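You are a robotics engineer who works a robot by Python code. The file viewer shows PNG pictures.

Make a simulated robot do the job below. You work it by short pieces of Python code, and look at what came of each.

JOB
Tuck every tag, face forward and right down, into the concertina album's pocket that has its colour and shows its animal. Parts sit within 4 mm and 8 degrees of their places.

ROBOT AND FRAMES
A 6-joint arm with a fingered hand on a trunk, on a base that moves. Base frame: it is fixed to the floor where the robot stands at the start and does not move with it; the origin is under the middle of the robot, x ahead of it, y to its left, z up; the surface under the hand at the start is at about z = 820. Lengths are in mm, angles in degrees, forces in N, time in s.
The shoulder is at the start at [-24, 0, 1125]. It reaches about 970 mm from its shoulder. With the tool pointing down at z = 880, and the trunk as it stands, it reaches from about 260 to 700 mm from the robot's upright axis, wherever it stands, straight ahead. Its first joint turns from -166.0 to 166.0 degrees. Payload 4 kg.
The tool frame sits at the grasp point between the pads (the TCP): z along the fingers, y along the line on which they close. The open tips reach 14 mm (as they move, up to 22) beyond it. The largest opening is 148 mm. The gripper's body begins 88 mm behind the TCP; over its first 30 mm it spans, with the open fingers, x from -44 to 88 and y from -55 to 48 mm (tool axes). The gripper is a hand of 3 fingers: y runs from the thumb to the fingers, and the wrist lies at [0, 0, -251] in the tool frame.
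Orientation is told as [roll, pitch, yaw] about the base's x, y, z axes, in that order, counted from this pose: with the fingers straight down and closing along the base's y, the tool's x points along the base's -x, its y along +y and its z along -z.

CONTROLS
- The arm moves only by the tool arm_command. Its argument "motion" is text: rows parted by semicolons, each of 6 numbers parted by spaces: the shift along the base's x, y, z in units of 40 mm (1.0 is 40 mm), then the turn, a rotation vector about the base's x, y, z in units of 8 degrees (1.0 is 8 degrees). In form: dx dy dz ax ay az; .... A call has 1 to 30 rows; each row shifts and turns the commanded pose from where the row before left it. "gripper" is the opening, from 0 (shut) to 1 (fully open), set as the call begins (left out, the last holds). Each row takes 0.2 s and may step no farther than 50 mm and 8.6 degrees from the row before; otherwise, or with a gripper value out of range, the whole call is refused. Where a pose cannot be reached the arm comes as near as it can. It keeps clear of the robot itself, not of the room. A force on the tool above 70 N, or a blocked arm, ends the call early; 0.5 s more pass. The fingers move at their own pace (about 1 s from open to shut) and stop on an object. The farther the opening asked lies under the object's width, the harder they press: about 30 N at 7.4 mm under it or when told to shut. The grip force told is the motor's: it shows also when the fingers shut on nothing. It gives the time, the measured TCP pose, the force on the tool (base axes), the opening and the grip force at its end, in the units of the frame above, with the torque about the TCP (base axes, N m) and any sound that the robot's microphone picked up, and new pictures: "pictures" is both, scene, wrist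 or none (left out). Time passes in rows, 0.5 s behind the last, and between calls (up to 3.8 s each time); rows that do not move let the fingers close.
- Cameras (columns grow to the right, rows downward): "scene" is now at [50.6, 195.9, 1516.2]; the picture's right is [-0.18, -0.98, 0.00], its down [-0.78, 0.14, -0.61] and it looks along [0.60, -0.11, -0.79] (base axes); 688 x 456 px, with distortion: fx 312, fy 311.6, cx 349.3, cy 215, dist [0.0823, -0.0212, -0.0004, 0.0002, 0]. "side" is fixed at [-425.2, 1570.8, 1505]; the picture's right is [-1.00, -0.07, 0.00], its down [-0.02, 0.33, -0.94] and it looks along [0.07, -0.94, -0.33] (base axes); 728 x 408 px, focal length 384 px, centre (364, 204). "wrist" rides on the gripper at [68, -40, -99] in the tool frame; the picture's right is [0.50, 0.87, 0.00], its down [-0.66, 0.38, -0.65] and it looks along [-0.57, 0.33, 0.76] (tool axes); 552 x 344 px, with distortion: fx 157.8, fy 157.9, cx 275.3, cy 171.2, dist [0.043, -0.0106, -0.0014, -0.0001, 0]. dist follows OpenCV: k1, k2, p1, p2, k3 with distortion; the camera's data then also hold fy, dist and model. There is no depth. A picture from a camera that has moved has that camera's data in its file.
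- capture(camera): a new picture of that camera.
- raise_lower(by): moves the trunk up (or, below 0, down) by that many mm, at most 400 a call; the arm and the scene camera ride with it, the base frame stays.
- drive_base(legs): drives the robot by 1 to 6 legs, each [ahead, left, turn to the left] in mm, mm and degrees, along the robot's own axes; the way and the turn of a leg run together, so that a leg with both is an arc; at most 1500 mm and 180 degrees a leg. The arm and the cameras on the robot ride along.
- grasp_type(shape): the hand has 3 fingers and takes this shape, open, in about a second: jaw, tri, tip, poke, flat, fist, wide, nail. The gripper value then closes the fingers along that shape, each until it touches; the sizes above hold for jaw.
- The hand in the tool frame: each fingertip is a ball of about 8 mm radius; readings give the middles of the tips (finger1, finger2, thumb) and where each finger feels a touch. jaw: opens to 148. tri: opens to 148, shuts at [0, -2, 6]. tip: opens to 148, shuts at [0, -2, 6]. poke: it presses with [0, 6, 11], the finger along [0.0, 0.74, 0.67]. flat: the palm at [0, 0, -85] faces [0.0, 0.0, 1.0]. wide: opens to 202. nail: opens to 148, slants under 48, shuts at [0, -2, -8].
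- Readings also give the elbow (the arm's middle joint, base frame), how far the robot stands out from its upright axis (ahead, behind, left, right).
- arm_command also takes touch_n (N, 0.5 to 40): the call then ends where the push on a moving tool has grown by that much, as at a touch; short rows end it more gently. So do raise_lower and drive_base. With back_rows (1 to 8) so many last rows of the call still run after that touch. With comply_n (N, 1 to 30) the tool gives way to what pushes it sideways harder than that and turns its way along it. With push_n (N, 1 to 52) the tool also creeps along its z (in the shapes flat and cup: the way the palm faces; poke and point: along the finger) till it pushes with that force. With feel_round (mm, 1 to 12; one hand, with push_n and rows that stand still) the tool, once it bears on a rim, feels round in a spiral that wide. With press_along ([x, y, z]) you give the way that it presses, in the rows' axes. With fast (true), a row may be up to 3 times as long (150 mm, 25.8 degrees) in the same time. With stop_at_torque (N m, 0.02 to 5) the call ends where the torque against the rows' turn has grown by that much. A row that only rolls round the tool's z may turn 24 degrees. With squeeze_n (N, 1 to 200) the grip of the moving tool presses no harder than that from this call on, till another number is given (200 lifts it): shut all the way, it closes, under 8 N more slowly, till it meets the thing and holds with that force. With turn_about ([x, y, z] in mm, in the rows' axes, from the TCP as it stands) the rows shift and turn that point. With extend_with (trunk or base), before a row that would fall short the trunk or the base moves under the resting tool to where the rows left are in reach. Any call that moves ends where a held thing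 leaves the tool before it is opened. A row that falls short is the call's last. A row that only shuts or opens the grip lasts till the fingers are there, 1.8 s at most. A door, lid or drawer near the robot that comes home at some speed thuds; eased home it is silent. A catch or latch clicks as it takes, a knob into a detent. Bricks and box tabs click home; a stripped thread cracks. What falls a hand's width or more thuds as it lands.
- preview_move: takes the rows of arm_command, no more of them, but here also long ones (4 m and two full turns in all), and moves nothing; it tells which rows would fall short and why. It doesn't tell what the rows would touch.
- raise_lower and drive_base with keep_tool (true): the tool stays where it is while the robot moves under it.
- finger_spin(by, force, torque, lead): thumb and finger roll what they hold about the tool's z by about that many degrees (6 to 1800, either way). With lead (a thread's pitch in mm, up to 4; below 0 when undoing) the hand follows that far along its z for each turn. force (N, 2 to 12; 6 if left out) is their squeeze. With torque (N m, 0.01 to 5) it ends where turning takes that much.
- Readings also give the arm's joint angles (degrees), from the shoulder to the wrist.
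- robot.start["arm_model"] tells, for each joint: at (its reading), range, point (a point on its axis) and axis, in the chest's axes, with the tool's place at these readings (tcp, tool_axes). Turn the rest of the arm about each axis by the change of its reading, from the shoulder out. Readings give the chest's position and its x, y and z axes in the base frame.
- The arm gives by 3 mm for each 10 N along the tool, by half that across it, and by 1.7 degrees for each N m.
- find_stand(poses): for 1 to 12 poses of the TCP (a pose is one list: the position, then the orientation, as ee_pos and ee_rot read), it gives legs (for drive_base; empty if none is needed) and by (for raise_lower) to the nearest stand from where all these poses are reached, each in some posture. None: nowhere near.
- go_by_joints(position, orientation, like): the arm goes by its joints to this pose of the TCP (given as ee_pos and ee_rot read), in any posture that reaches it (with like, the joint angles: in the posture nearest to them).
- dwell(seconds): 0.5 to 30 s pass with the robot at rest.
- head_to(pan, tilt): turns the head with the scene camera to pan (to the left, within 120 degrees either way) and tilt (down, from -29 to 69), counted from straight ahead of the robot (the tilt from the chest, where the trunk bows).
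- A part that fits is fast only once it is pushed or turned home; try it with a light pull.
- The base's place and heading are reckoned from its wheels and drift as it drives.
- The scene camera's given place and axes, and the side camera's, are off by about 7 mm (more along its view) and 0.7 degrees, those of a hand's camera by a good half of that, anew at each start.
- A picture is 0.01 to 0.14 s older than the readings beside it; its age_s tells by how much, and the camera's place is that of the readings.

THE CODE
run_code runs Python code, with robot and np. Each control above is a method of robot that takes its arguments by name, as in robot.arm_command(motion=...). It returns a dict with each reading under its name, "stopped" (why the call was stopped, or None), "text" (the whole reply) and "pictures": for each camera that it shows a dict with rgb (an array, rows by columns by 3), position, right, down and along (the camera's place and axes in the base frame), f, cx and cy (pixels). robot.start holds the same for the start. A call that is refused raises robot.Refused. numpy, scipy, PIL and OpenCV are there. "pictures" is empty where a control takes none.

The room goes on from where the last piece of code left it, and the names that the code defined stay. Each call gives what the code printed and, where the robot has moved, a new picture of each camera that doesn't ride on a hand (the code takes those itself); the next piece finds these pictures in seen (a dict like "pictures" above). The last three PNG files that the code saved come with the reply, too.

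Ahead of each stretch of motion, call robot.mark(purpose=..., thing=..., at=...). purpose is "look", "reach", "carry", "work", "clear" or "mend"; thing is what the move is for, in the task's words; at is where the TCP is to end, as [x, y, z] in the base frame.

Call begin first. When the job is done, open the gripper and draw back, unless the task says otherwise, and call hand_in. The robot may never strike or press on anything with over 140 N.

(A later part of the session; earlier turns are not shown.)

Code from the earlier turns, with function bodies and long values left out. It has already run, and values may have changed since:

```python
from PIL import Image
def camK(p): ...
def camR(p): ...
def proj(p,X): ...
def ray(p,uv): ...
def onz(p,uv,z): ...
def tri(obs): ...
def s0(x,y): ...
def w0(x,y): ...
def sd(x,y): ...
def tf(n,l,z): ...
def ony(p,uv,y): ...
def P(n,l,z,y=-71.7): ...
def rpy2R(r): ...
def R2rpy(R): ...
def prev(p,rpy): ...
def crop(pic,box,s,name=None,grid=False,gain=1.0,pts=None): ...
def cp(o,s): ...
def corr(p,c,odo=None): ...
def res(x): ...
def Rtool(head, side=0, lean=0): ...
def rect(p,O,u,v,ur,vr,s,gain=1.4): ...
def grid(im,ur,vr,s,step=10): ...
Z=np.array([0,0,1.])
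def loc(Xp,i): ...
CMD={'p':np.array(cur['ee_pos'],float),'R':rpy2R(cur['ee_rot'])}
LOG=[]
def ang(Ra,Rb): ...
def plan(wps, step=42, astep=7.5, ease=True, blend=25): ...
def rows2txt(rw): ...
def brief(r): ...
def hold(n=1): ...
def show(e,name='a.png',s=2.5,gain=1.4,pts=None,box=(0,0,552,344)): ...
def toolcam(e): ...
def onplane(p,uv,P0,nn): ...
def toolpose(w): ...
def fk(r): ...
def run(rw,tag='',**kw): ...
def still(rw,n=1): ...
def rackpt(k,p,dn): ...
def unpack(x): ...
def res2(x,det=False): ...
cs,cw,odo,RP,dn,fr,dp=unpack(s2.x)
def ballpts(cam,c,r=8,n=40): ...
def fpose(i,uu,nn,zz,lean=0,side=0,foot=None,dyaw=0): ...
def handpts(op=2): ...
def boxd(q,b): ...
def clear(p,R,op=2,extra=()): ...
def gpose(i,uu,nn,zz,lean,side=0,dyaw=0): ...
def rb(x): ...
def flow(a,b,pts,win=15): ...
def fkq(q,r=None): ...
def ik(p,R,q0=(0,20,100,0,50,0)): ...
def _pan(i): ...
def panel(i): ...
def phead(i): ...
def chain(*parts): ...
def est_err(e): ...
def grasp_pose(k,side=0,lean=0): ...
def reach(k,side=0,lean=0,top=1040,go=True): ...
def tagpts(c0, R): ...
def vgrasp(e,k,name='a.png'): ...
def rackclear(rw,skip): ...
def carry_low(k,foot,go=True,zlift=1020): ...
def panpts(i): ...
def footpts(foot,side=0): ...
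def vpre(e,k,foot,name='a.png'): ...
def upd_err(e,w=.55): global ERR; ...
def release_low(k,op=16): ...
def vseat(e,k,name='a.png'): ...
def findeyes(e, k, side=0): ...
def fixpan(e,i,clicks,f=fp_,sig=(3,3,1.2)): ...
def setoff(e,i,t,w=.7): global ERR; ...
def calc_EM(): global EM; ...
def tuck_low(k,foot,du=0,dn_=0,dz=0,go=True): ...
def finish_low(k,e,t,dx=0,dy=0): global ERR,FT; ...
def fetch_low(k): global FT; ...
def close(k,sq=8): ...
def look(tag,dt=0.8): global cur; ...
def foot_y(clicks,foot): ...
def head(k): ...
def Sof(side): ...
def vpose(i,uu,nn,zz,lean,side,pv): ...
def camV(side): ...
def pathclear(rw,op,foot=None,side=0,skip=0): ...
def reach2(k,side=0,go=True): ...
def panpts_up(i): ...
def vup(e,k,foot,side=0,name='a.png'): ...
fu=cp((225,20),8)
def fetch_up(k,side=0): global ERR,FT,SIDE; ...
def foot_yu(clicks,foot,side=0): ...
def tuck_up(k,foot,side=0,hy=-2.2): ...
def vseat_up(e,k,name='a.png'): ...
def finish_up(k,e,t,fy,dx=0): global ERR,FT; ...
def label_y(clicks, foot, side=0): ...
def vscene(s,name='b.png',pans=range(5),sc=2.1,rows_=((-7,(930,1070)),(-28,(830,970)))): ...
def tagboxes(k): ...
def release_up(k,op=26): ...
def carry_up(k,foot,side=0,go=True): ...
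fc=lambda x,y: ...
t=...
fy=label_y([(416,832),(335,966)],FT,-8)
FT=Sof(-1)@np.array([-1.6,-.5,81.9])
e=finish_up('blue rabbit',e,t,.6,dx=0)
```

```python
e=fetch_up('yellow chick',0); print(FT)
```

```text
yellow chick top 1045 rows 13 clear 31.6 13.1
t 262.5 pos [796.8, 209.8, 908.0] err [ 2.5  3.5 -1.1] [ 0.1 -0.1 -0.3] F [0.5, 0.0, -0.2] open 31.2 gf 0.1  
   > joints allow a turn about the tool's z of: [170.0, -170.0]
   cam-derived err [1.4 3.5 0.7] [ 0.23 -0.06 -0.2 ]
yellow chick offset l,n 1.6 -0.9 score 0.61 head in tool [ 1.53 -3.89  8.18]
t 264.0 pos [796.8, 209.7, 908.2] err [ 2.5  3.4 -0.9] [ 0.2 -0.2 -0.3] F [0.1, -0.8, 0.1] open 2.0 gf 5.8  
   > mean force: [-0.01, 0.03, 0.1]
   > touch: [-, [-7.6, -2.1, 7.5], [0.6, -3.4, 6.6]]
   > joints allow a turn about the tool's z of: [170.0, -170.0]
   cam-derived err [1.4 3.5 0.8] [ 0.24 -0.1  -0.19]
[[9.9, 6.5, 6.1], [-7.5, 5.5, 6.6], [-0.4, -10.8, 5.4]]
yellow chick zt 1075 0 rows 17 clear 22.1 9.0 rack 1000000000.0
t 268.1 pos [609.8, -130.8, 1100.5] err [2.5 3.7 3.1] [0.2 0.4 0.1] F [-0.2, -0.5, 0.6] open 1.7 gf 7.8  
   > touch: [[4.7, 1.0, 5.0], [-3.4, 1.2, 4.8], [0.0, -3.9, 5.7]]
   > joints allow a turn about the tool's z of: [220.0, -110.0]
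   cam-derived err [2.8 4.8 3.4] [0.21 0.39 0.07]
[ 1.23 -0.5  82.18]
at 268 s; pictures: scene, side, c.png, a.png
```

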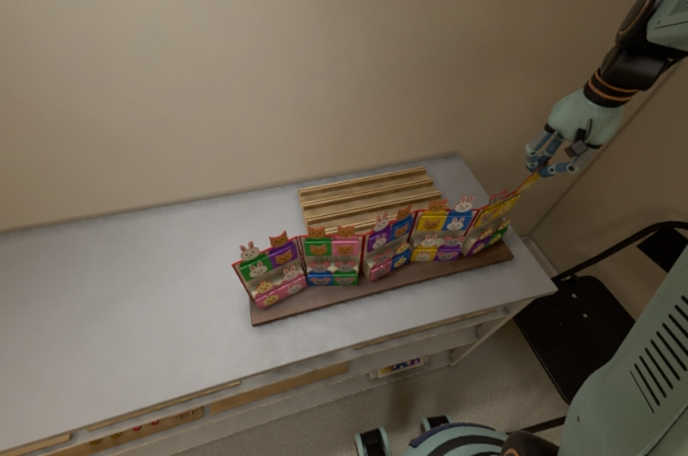

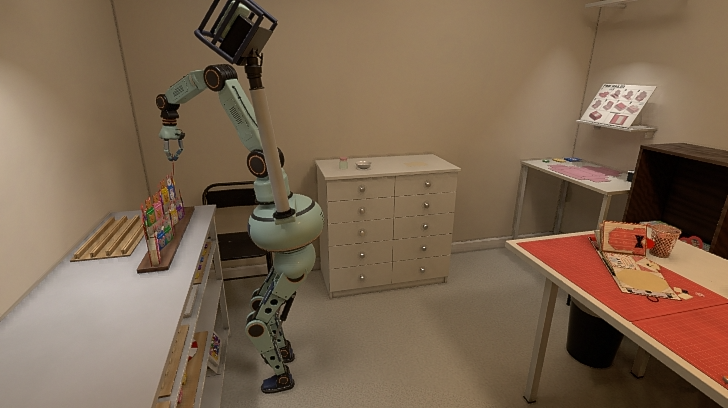

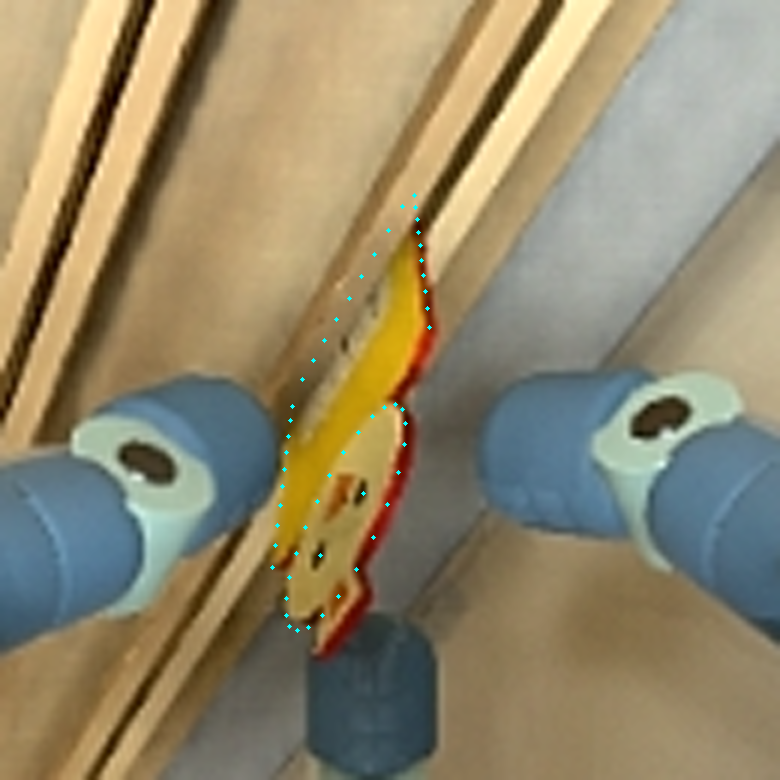

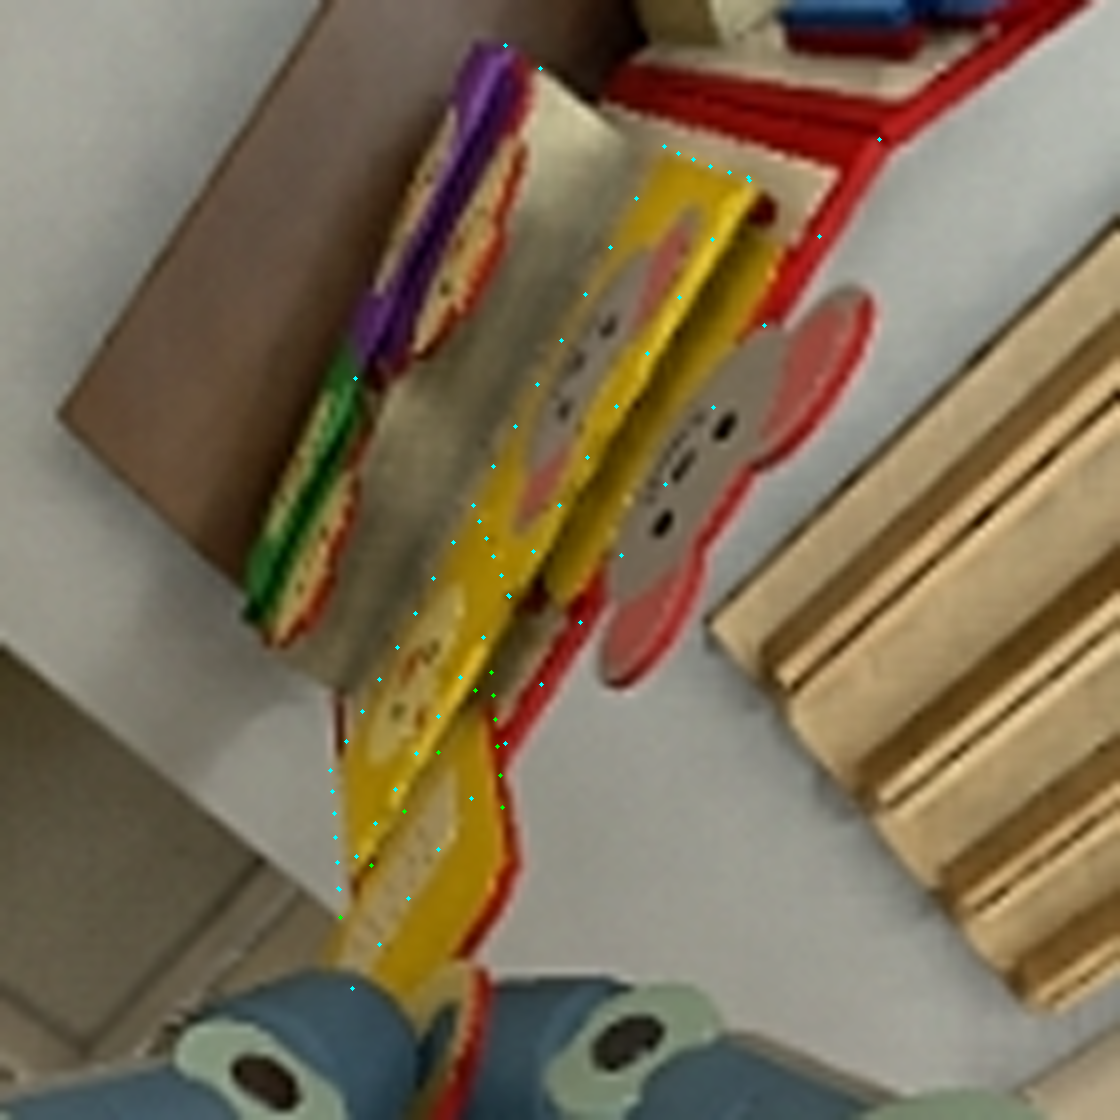

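```python
t=fixpan(e,4,dict(ubl=(666,154),ull=(752,185),ubr=(341,755),ptl=(887,146),tfl=(538,72),llm=(362,372)),f=fu)
fy=label_y([(451,768),(336,947)],FT); print(fy)
print('edge',onplane(camV(0),[fu(506,865)],[0,-2.3,0],[0,1,0]),onplane(camV(0),[fu(486,706)],[0,fy-1,0],[0,1,0]))
ep=[x for x in LOG if x['tag']=='p:pink cat'][-1]
a=crop(ep['w'],(255,80,305,150),14,None,gain=1.3); b=crop(e['w'],(255,80,305,150),14,None,gain=1.7)
Image.fromarray(np.hstack([a,b])).save('b.png')
print(calc_EM())
```

```text
panel shift u,n,z [-0.07  1.41 -1.53] res {'ubl': [0.3, -0.2], 'ull': [0.2, -0.4], 'ubr': [-0.6, 1.8], 'ptl': [-0.5, -0.1], 'tfl': [0.9, 0.1], 'llm': [-0.1, 1.0]}
label edge [[13.1, -0.7, 73.2], [-19.2, -1.6, 73.2]]
-0.192150993358279
edge [[24.04 -2.3  22.02]] [[22.75 -1.19 72.43]]
[ 1.45  3.34 -0.1 ]
at 268 s; pictures: b.png
```

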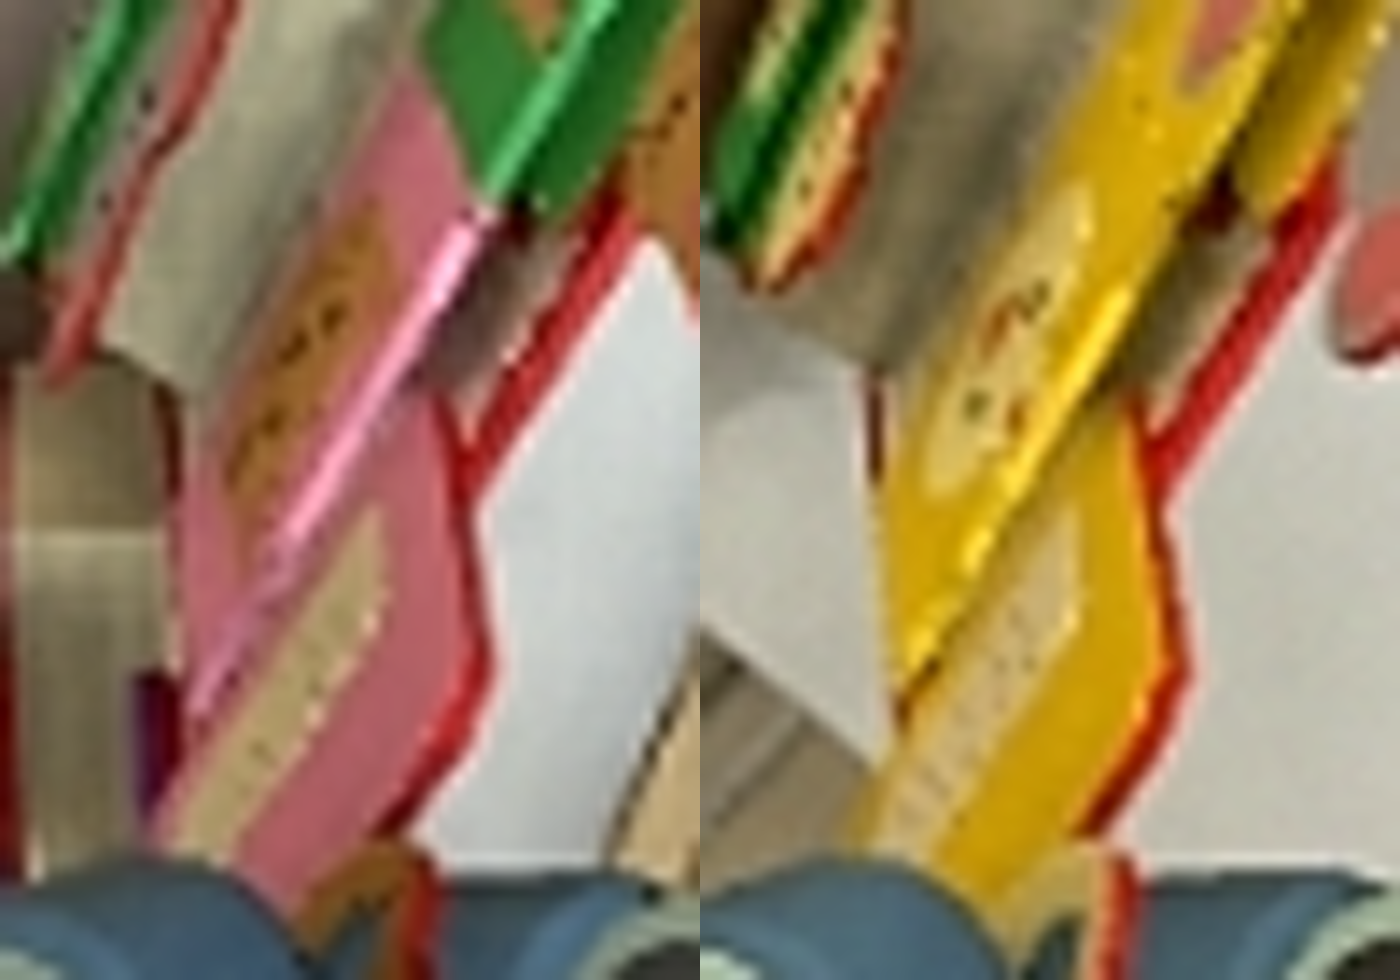

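```python
t[2]=0
e=finish_up('yellow chick',e,t,0.0,dx=-1.7)
```

```text
page moved 0.2 0.7 ERR [1.68 3.65 1.47]
tilt 1.7 clear 7.6 7.3
t 271.5 pos [623.8, -120.4, 1029.2] err [ 1.6  3.  -0.5] [ 0.3  0.1 -0.1] F [-0.4, -0.5, -0.1] open 2.9 gf 7.9  
   > touch: [-, -, [0.1, -3.1, 5.8]]
   > joints allow a turn about the tool's z of: [220.0, -120.0]
   cam-derived err [ 1.5  3.7 -1.8] [0.25 0.12 0.11]
foot now [ 27.85  -5.93 947.05] [ 27.23  -5.71 945.74]
t 272.7 pos [624.9, -118.7, 1078.4] err [ 1.4  3.9 -1.3] [ 0.2  0.1 -0.1] F [-0.2, -0.2, 0.6] open 26.9 gf 0.1  
   > joints allow a turn about the tool's z of: [220.0, -120.0]
   cam-derived err [1.  3.9 0.2] [ 0.18  0.13 -0.05]
at 273 s; pictures: scene, side, b.png, a.png
```

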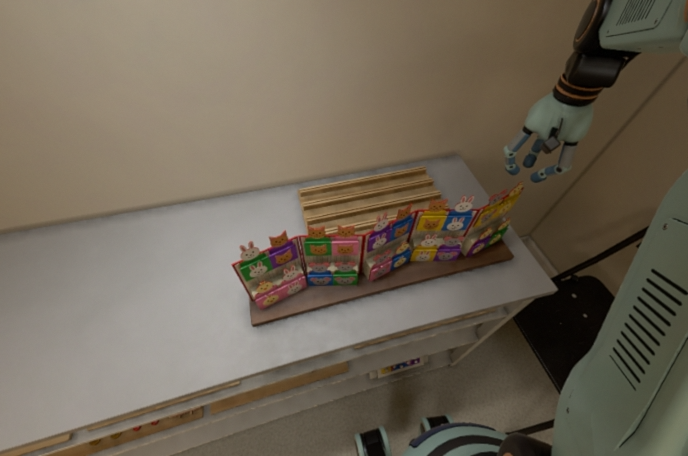

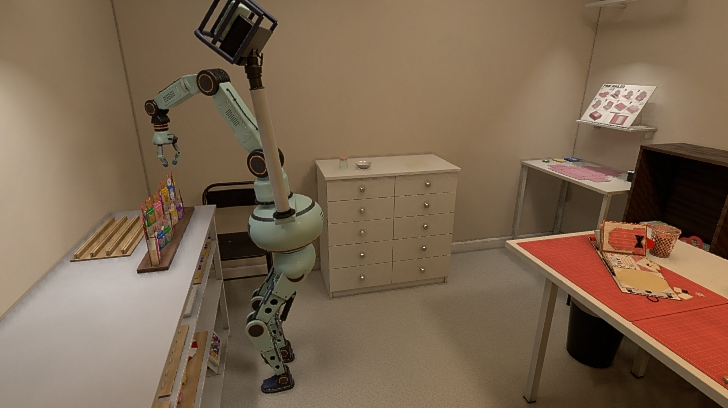

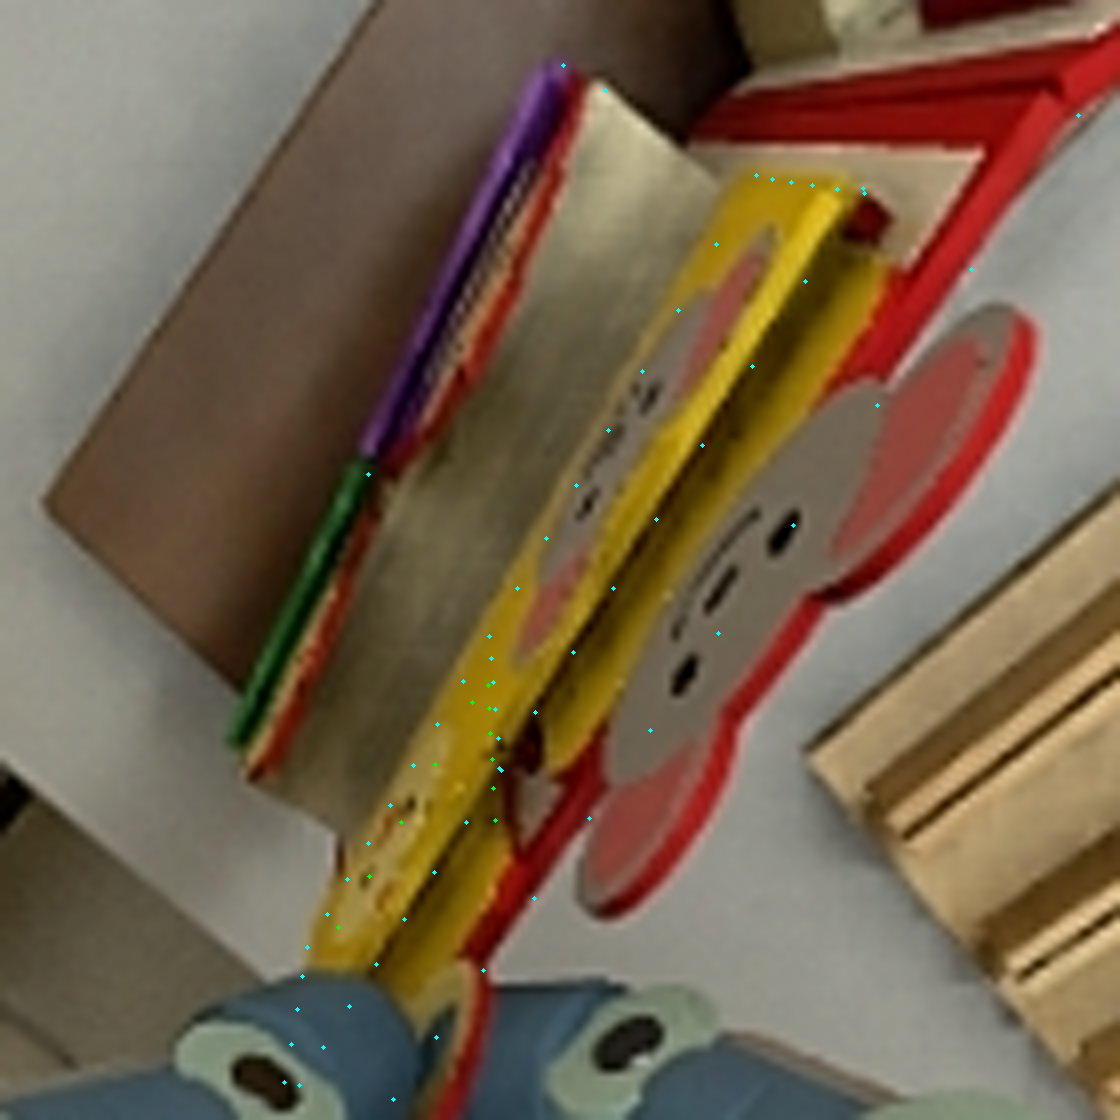

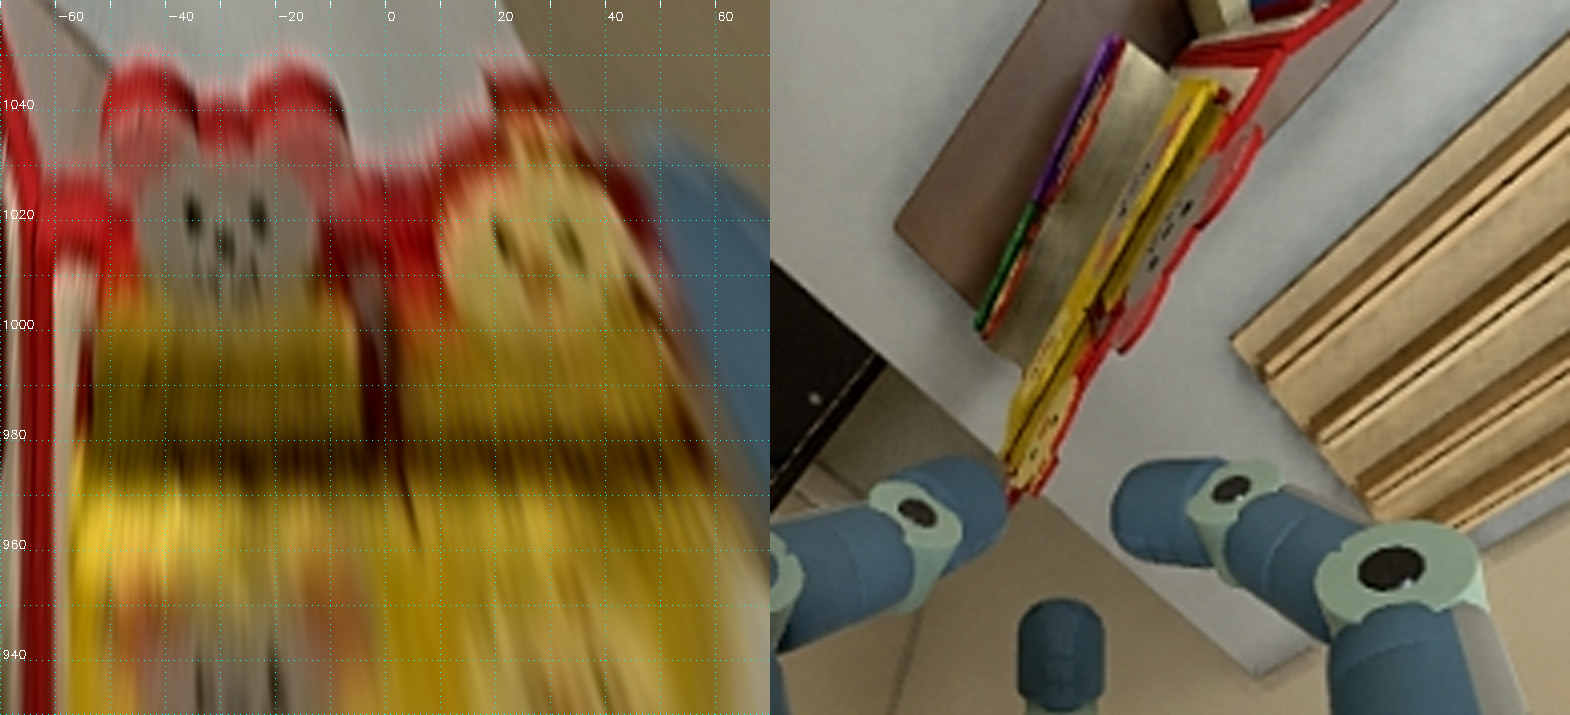

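```python
O,u,n=panel(4); p0,R=CMD['p'].copy(),CMD['R'].copy()
pe=p0+55*Z-150*n
rw=plan([(p0+45*Z-8*n,R),(pe,R)],blend=30,step=36)
print(pe,len(rw),pathclear(rw,26),pathclear(rw,148))
print(robot.preview_move(motion=rows2txt(rw))['text'][:200])
assert pathclear(rw,148)>10
robot.mark(purpose='clear',thing='concertina album',at=list(pe))
e=run(still(rw),'end',gripper=1.0)
vscene(e['s'],pans=range(5),sc=2.2)
c=corr(e['w'],cw); out=[]
for nn,vr in ((-6.6,(930,1070)),(-27,(830,970))):
    out.append(np.hstack([grid(rect(c,panel(i)[0]+nn*panel(i)[2],panel(i)[1],Z,(-70,70),vr,3.5,1.4),(-70,70),vr,3.5,20) for i in (3,4)]))
Image.fromarray(np.vstack(out)).save('a.png')
Image.fromarray(crop(e['w'],(150,0,450,220),4,None,gain=1.3)).save('c.png')
```

```text
[ 497.09 -203.43 1134.68] 7 24.5 43.4
every row is in reach
fingertips at the last pose, as now bent (base frame): [[497.0, -179.0, 1128.0], [517.0, -209.0, 1129.0], [480.0, -212.0, 1129.0]]
t 274.6 pos [499.1, -200.3, 1136.0] err [2.  3.1 1.3] [0.3 0.  0.2] F [0.3, 0.1, 0.0] open 147.6 gf 0.1  
   > joints allow a turn about the tool's z of: [230.0, -100.0]
   cam-derived err [2.6 2.3 1.8] [ 0.31 -0.01 -0.  ]
at 275 s; pictures: scene, side, b.png, a.png, c.png
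```

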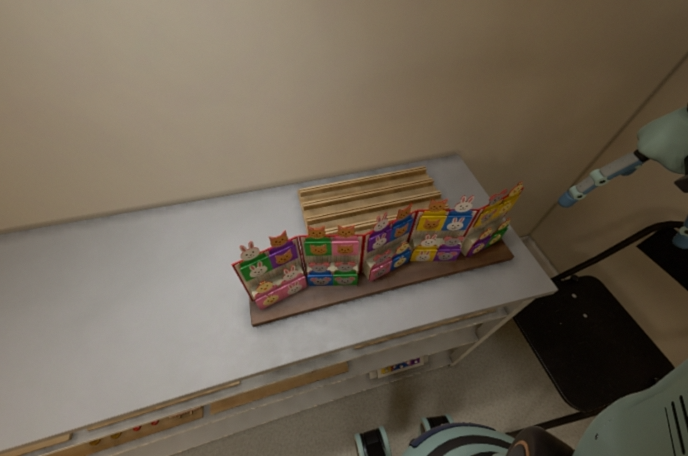

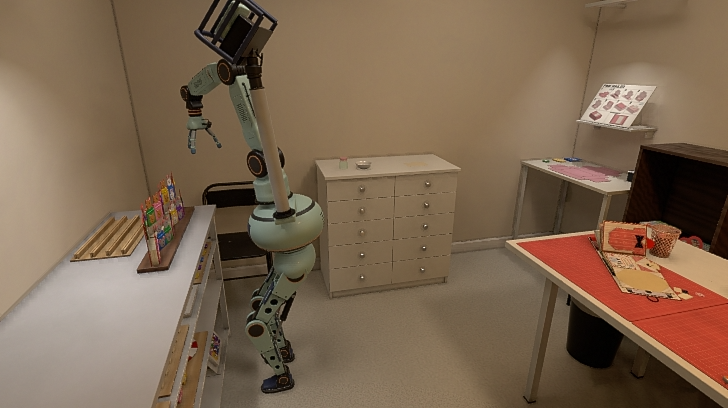

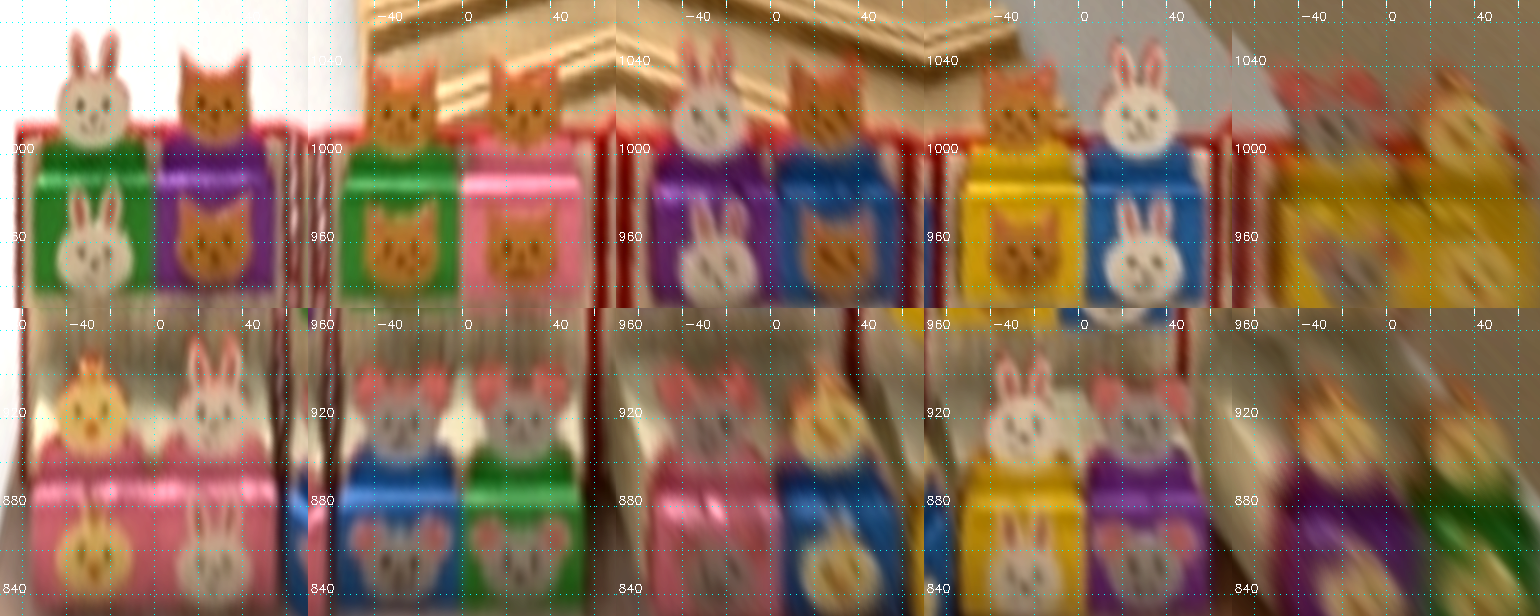

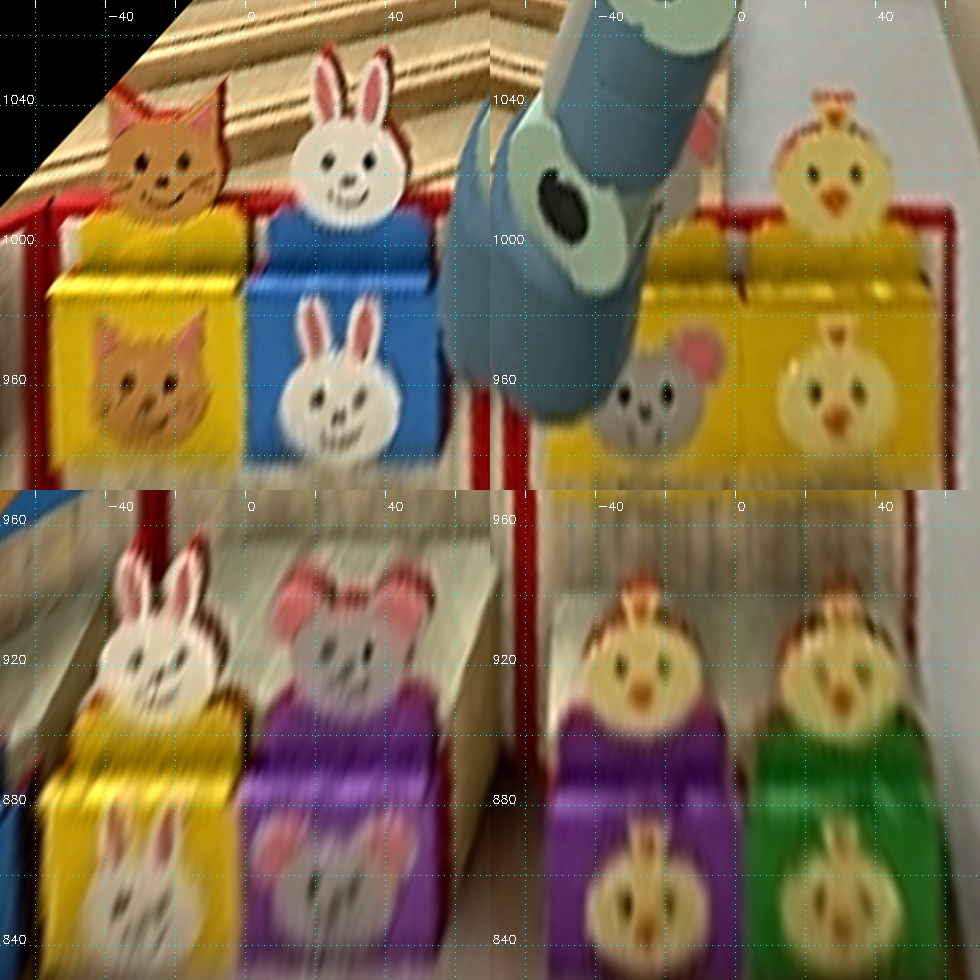

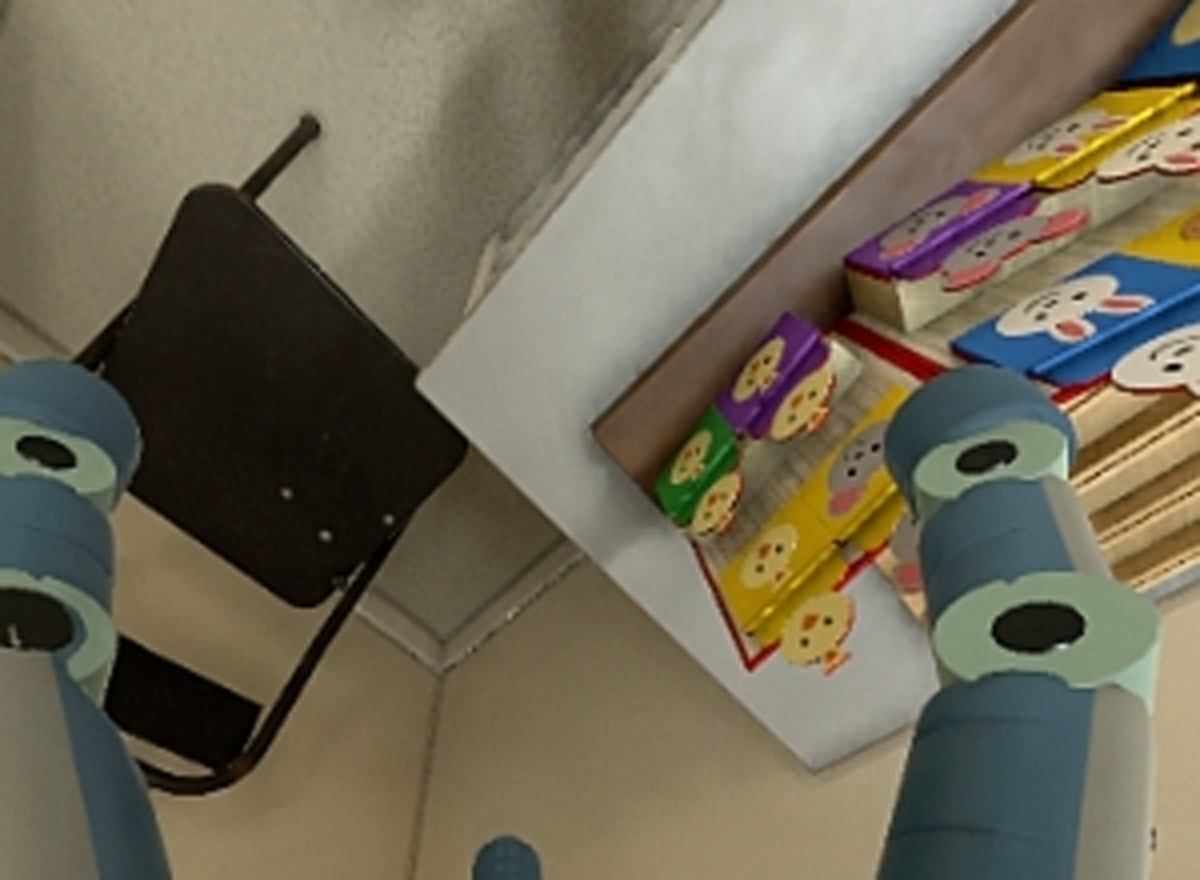

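```python
ps=[robot.capture(camera='scene')['pictures']['scene'] for _ in range(6)]
s=dict(e['s']); s['rgb']=np.mean([p['rgb'].astype(float) for p in ps],0).round().astype(np.uint8)
vscene(s,'a.png',pans=(0,1),sc=4.2); vscene(s,'b.png',pans=(2,3),sc=4.2)
Image.fromarray(crop(s,(215,155,545,335),4,None,gain=1.5)).save('c.png')
```

```text
at 275 s; pictures: a.png, b.png, c.png
```

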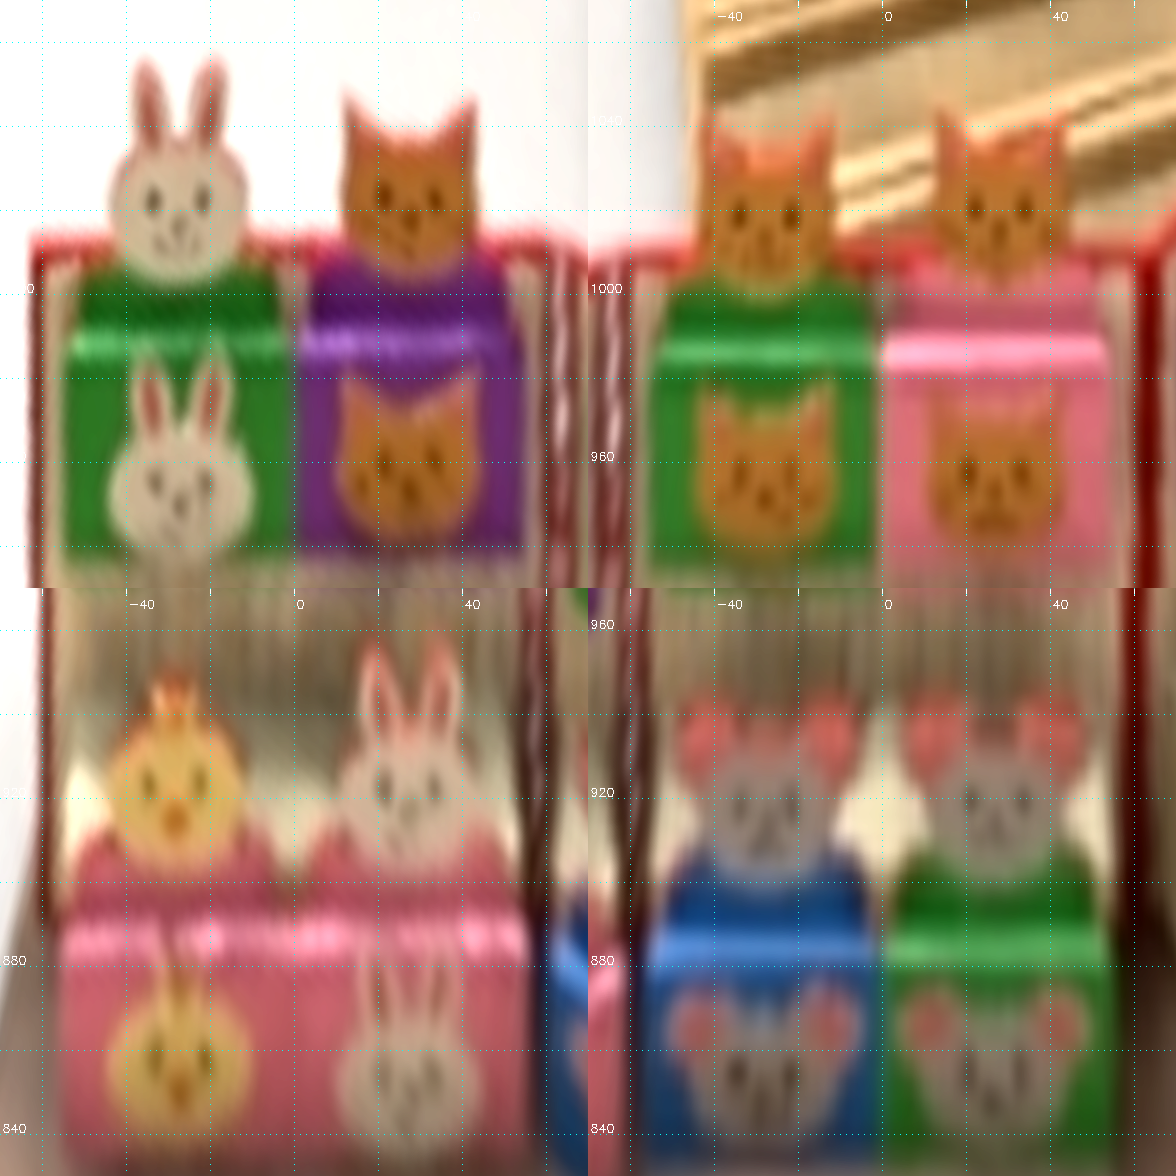

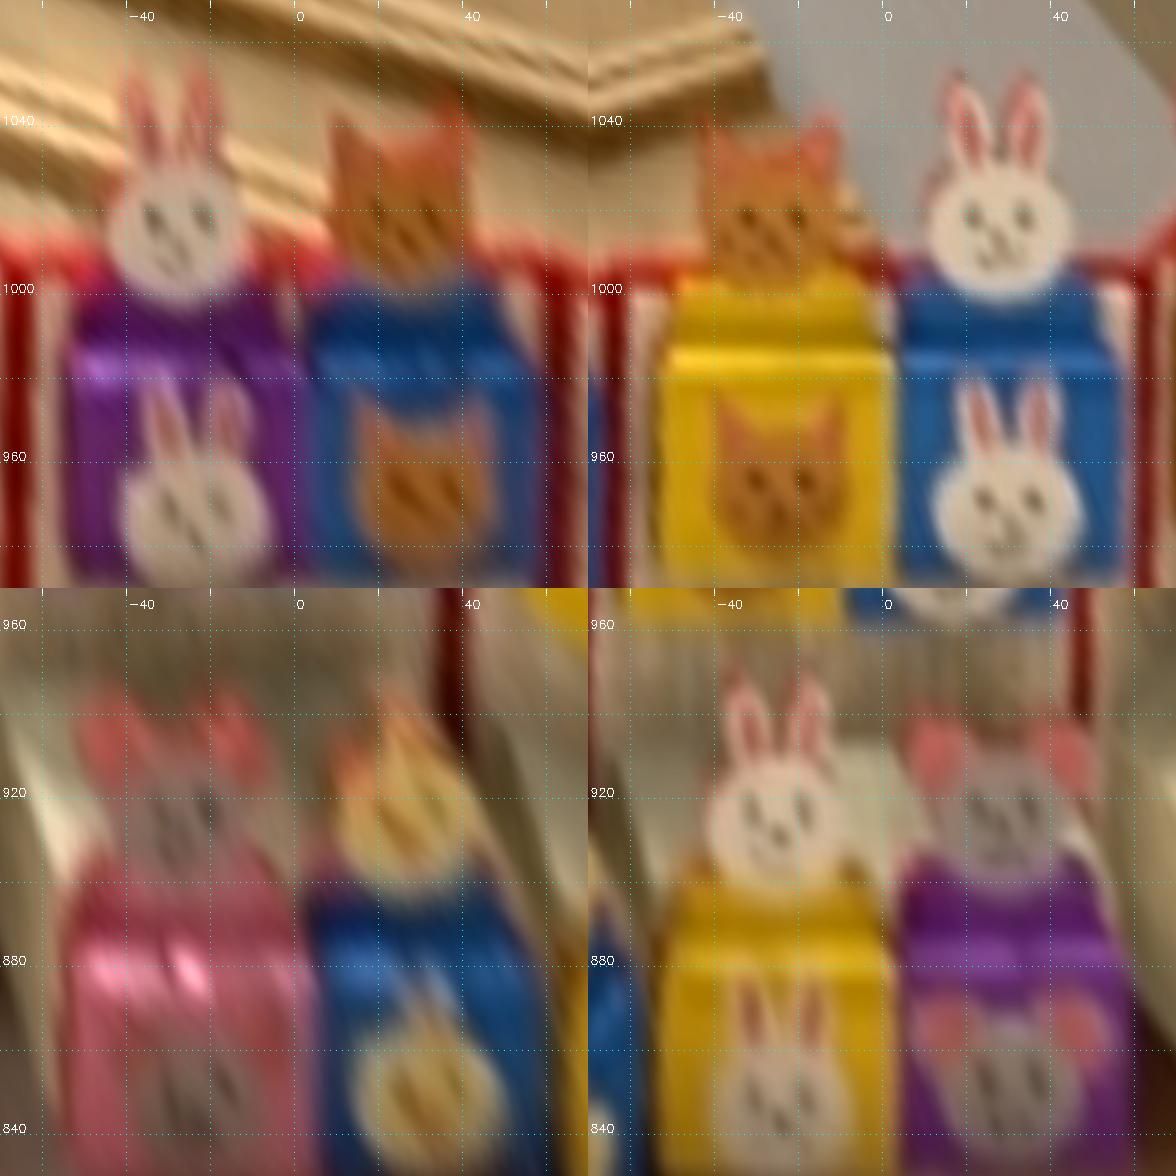

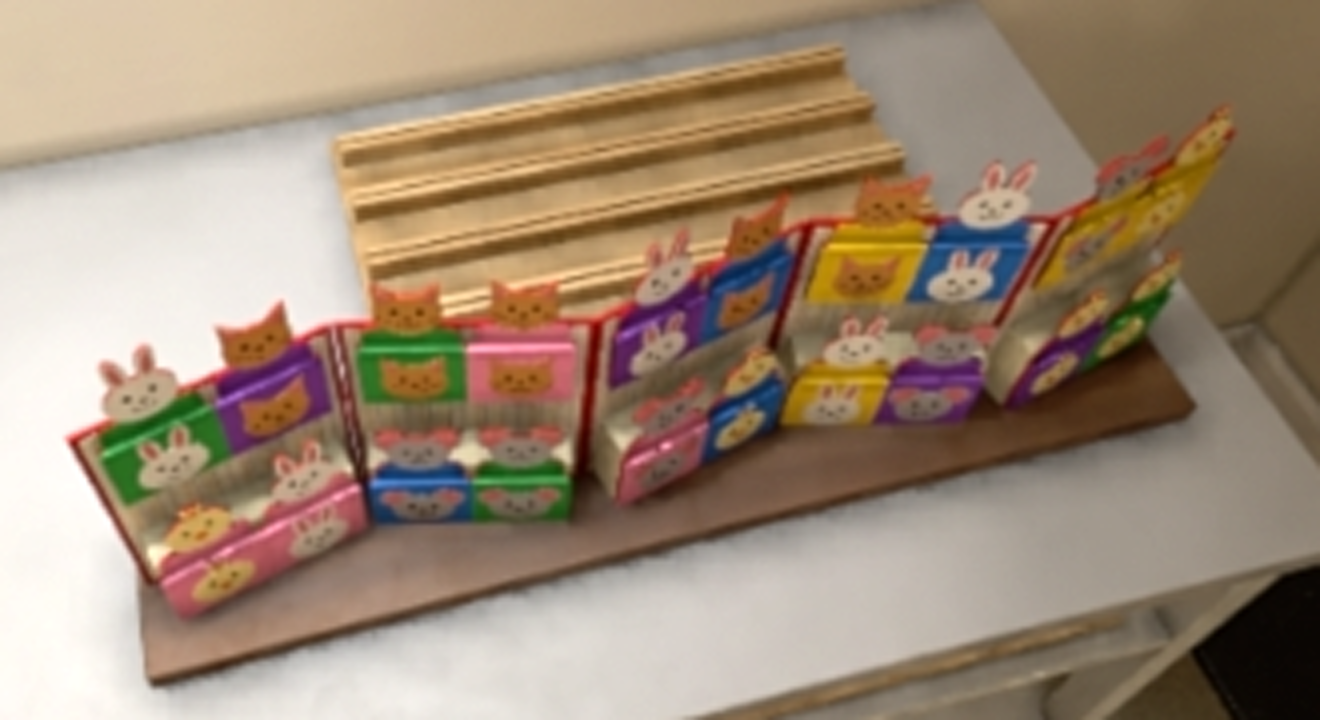

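Request:
hand_in()

```text
Handed in.
```

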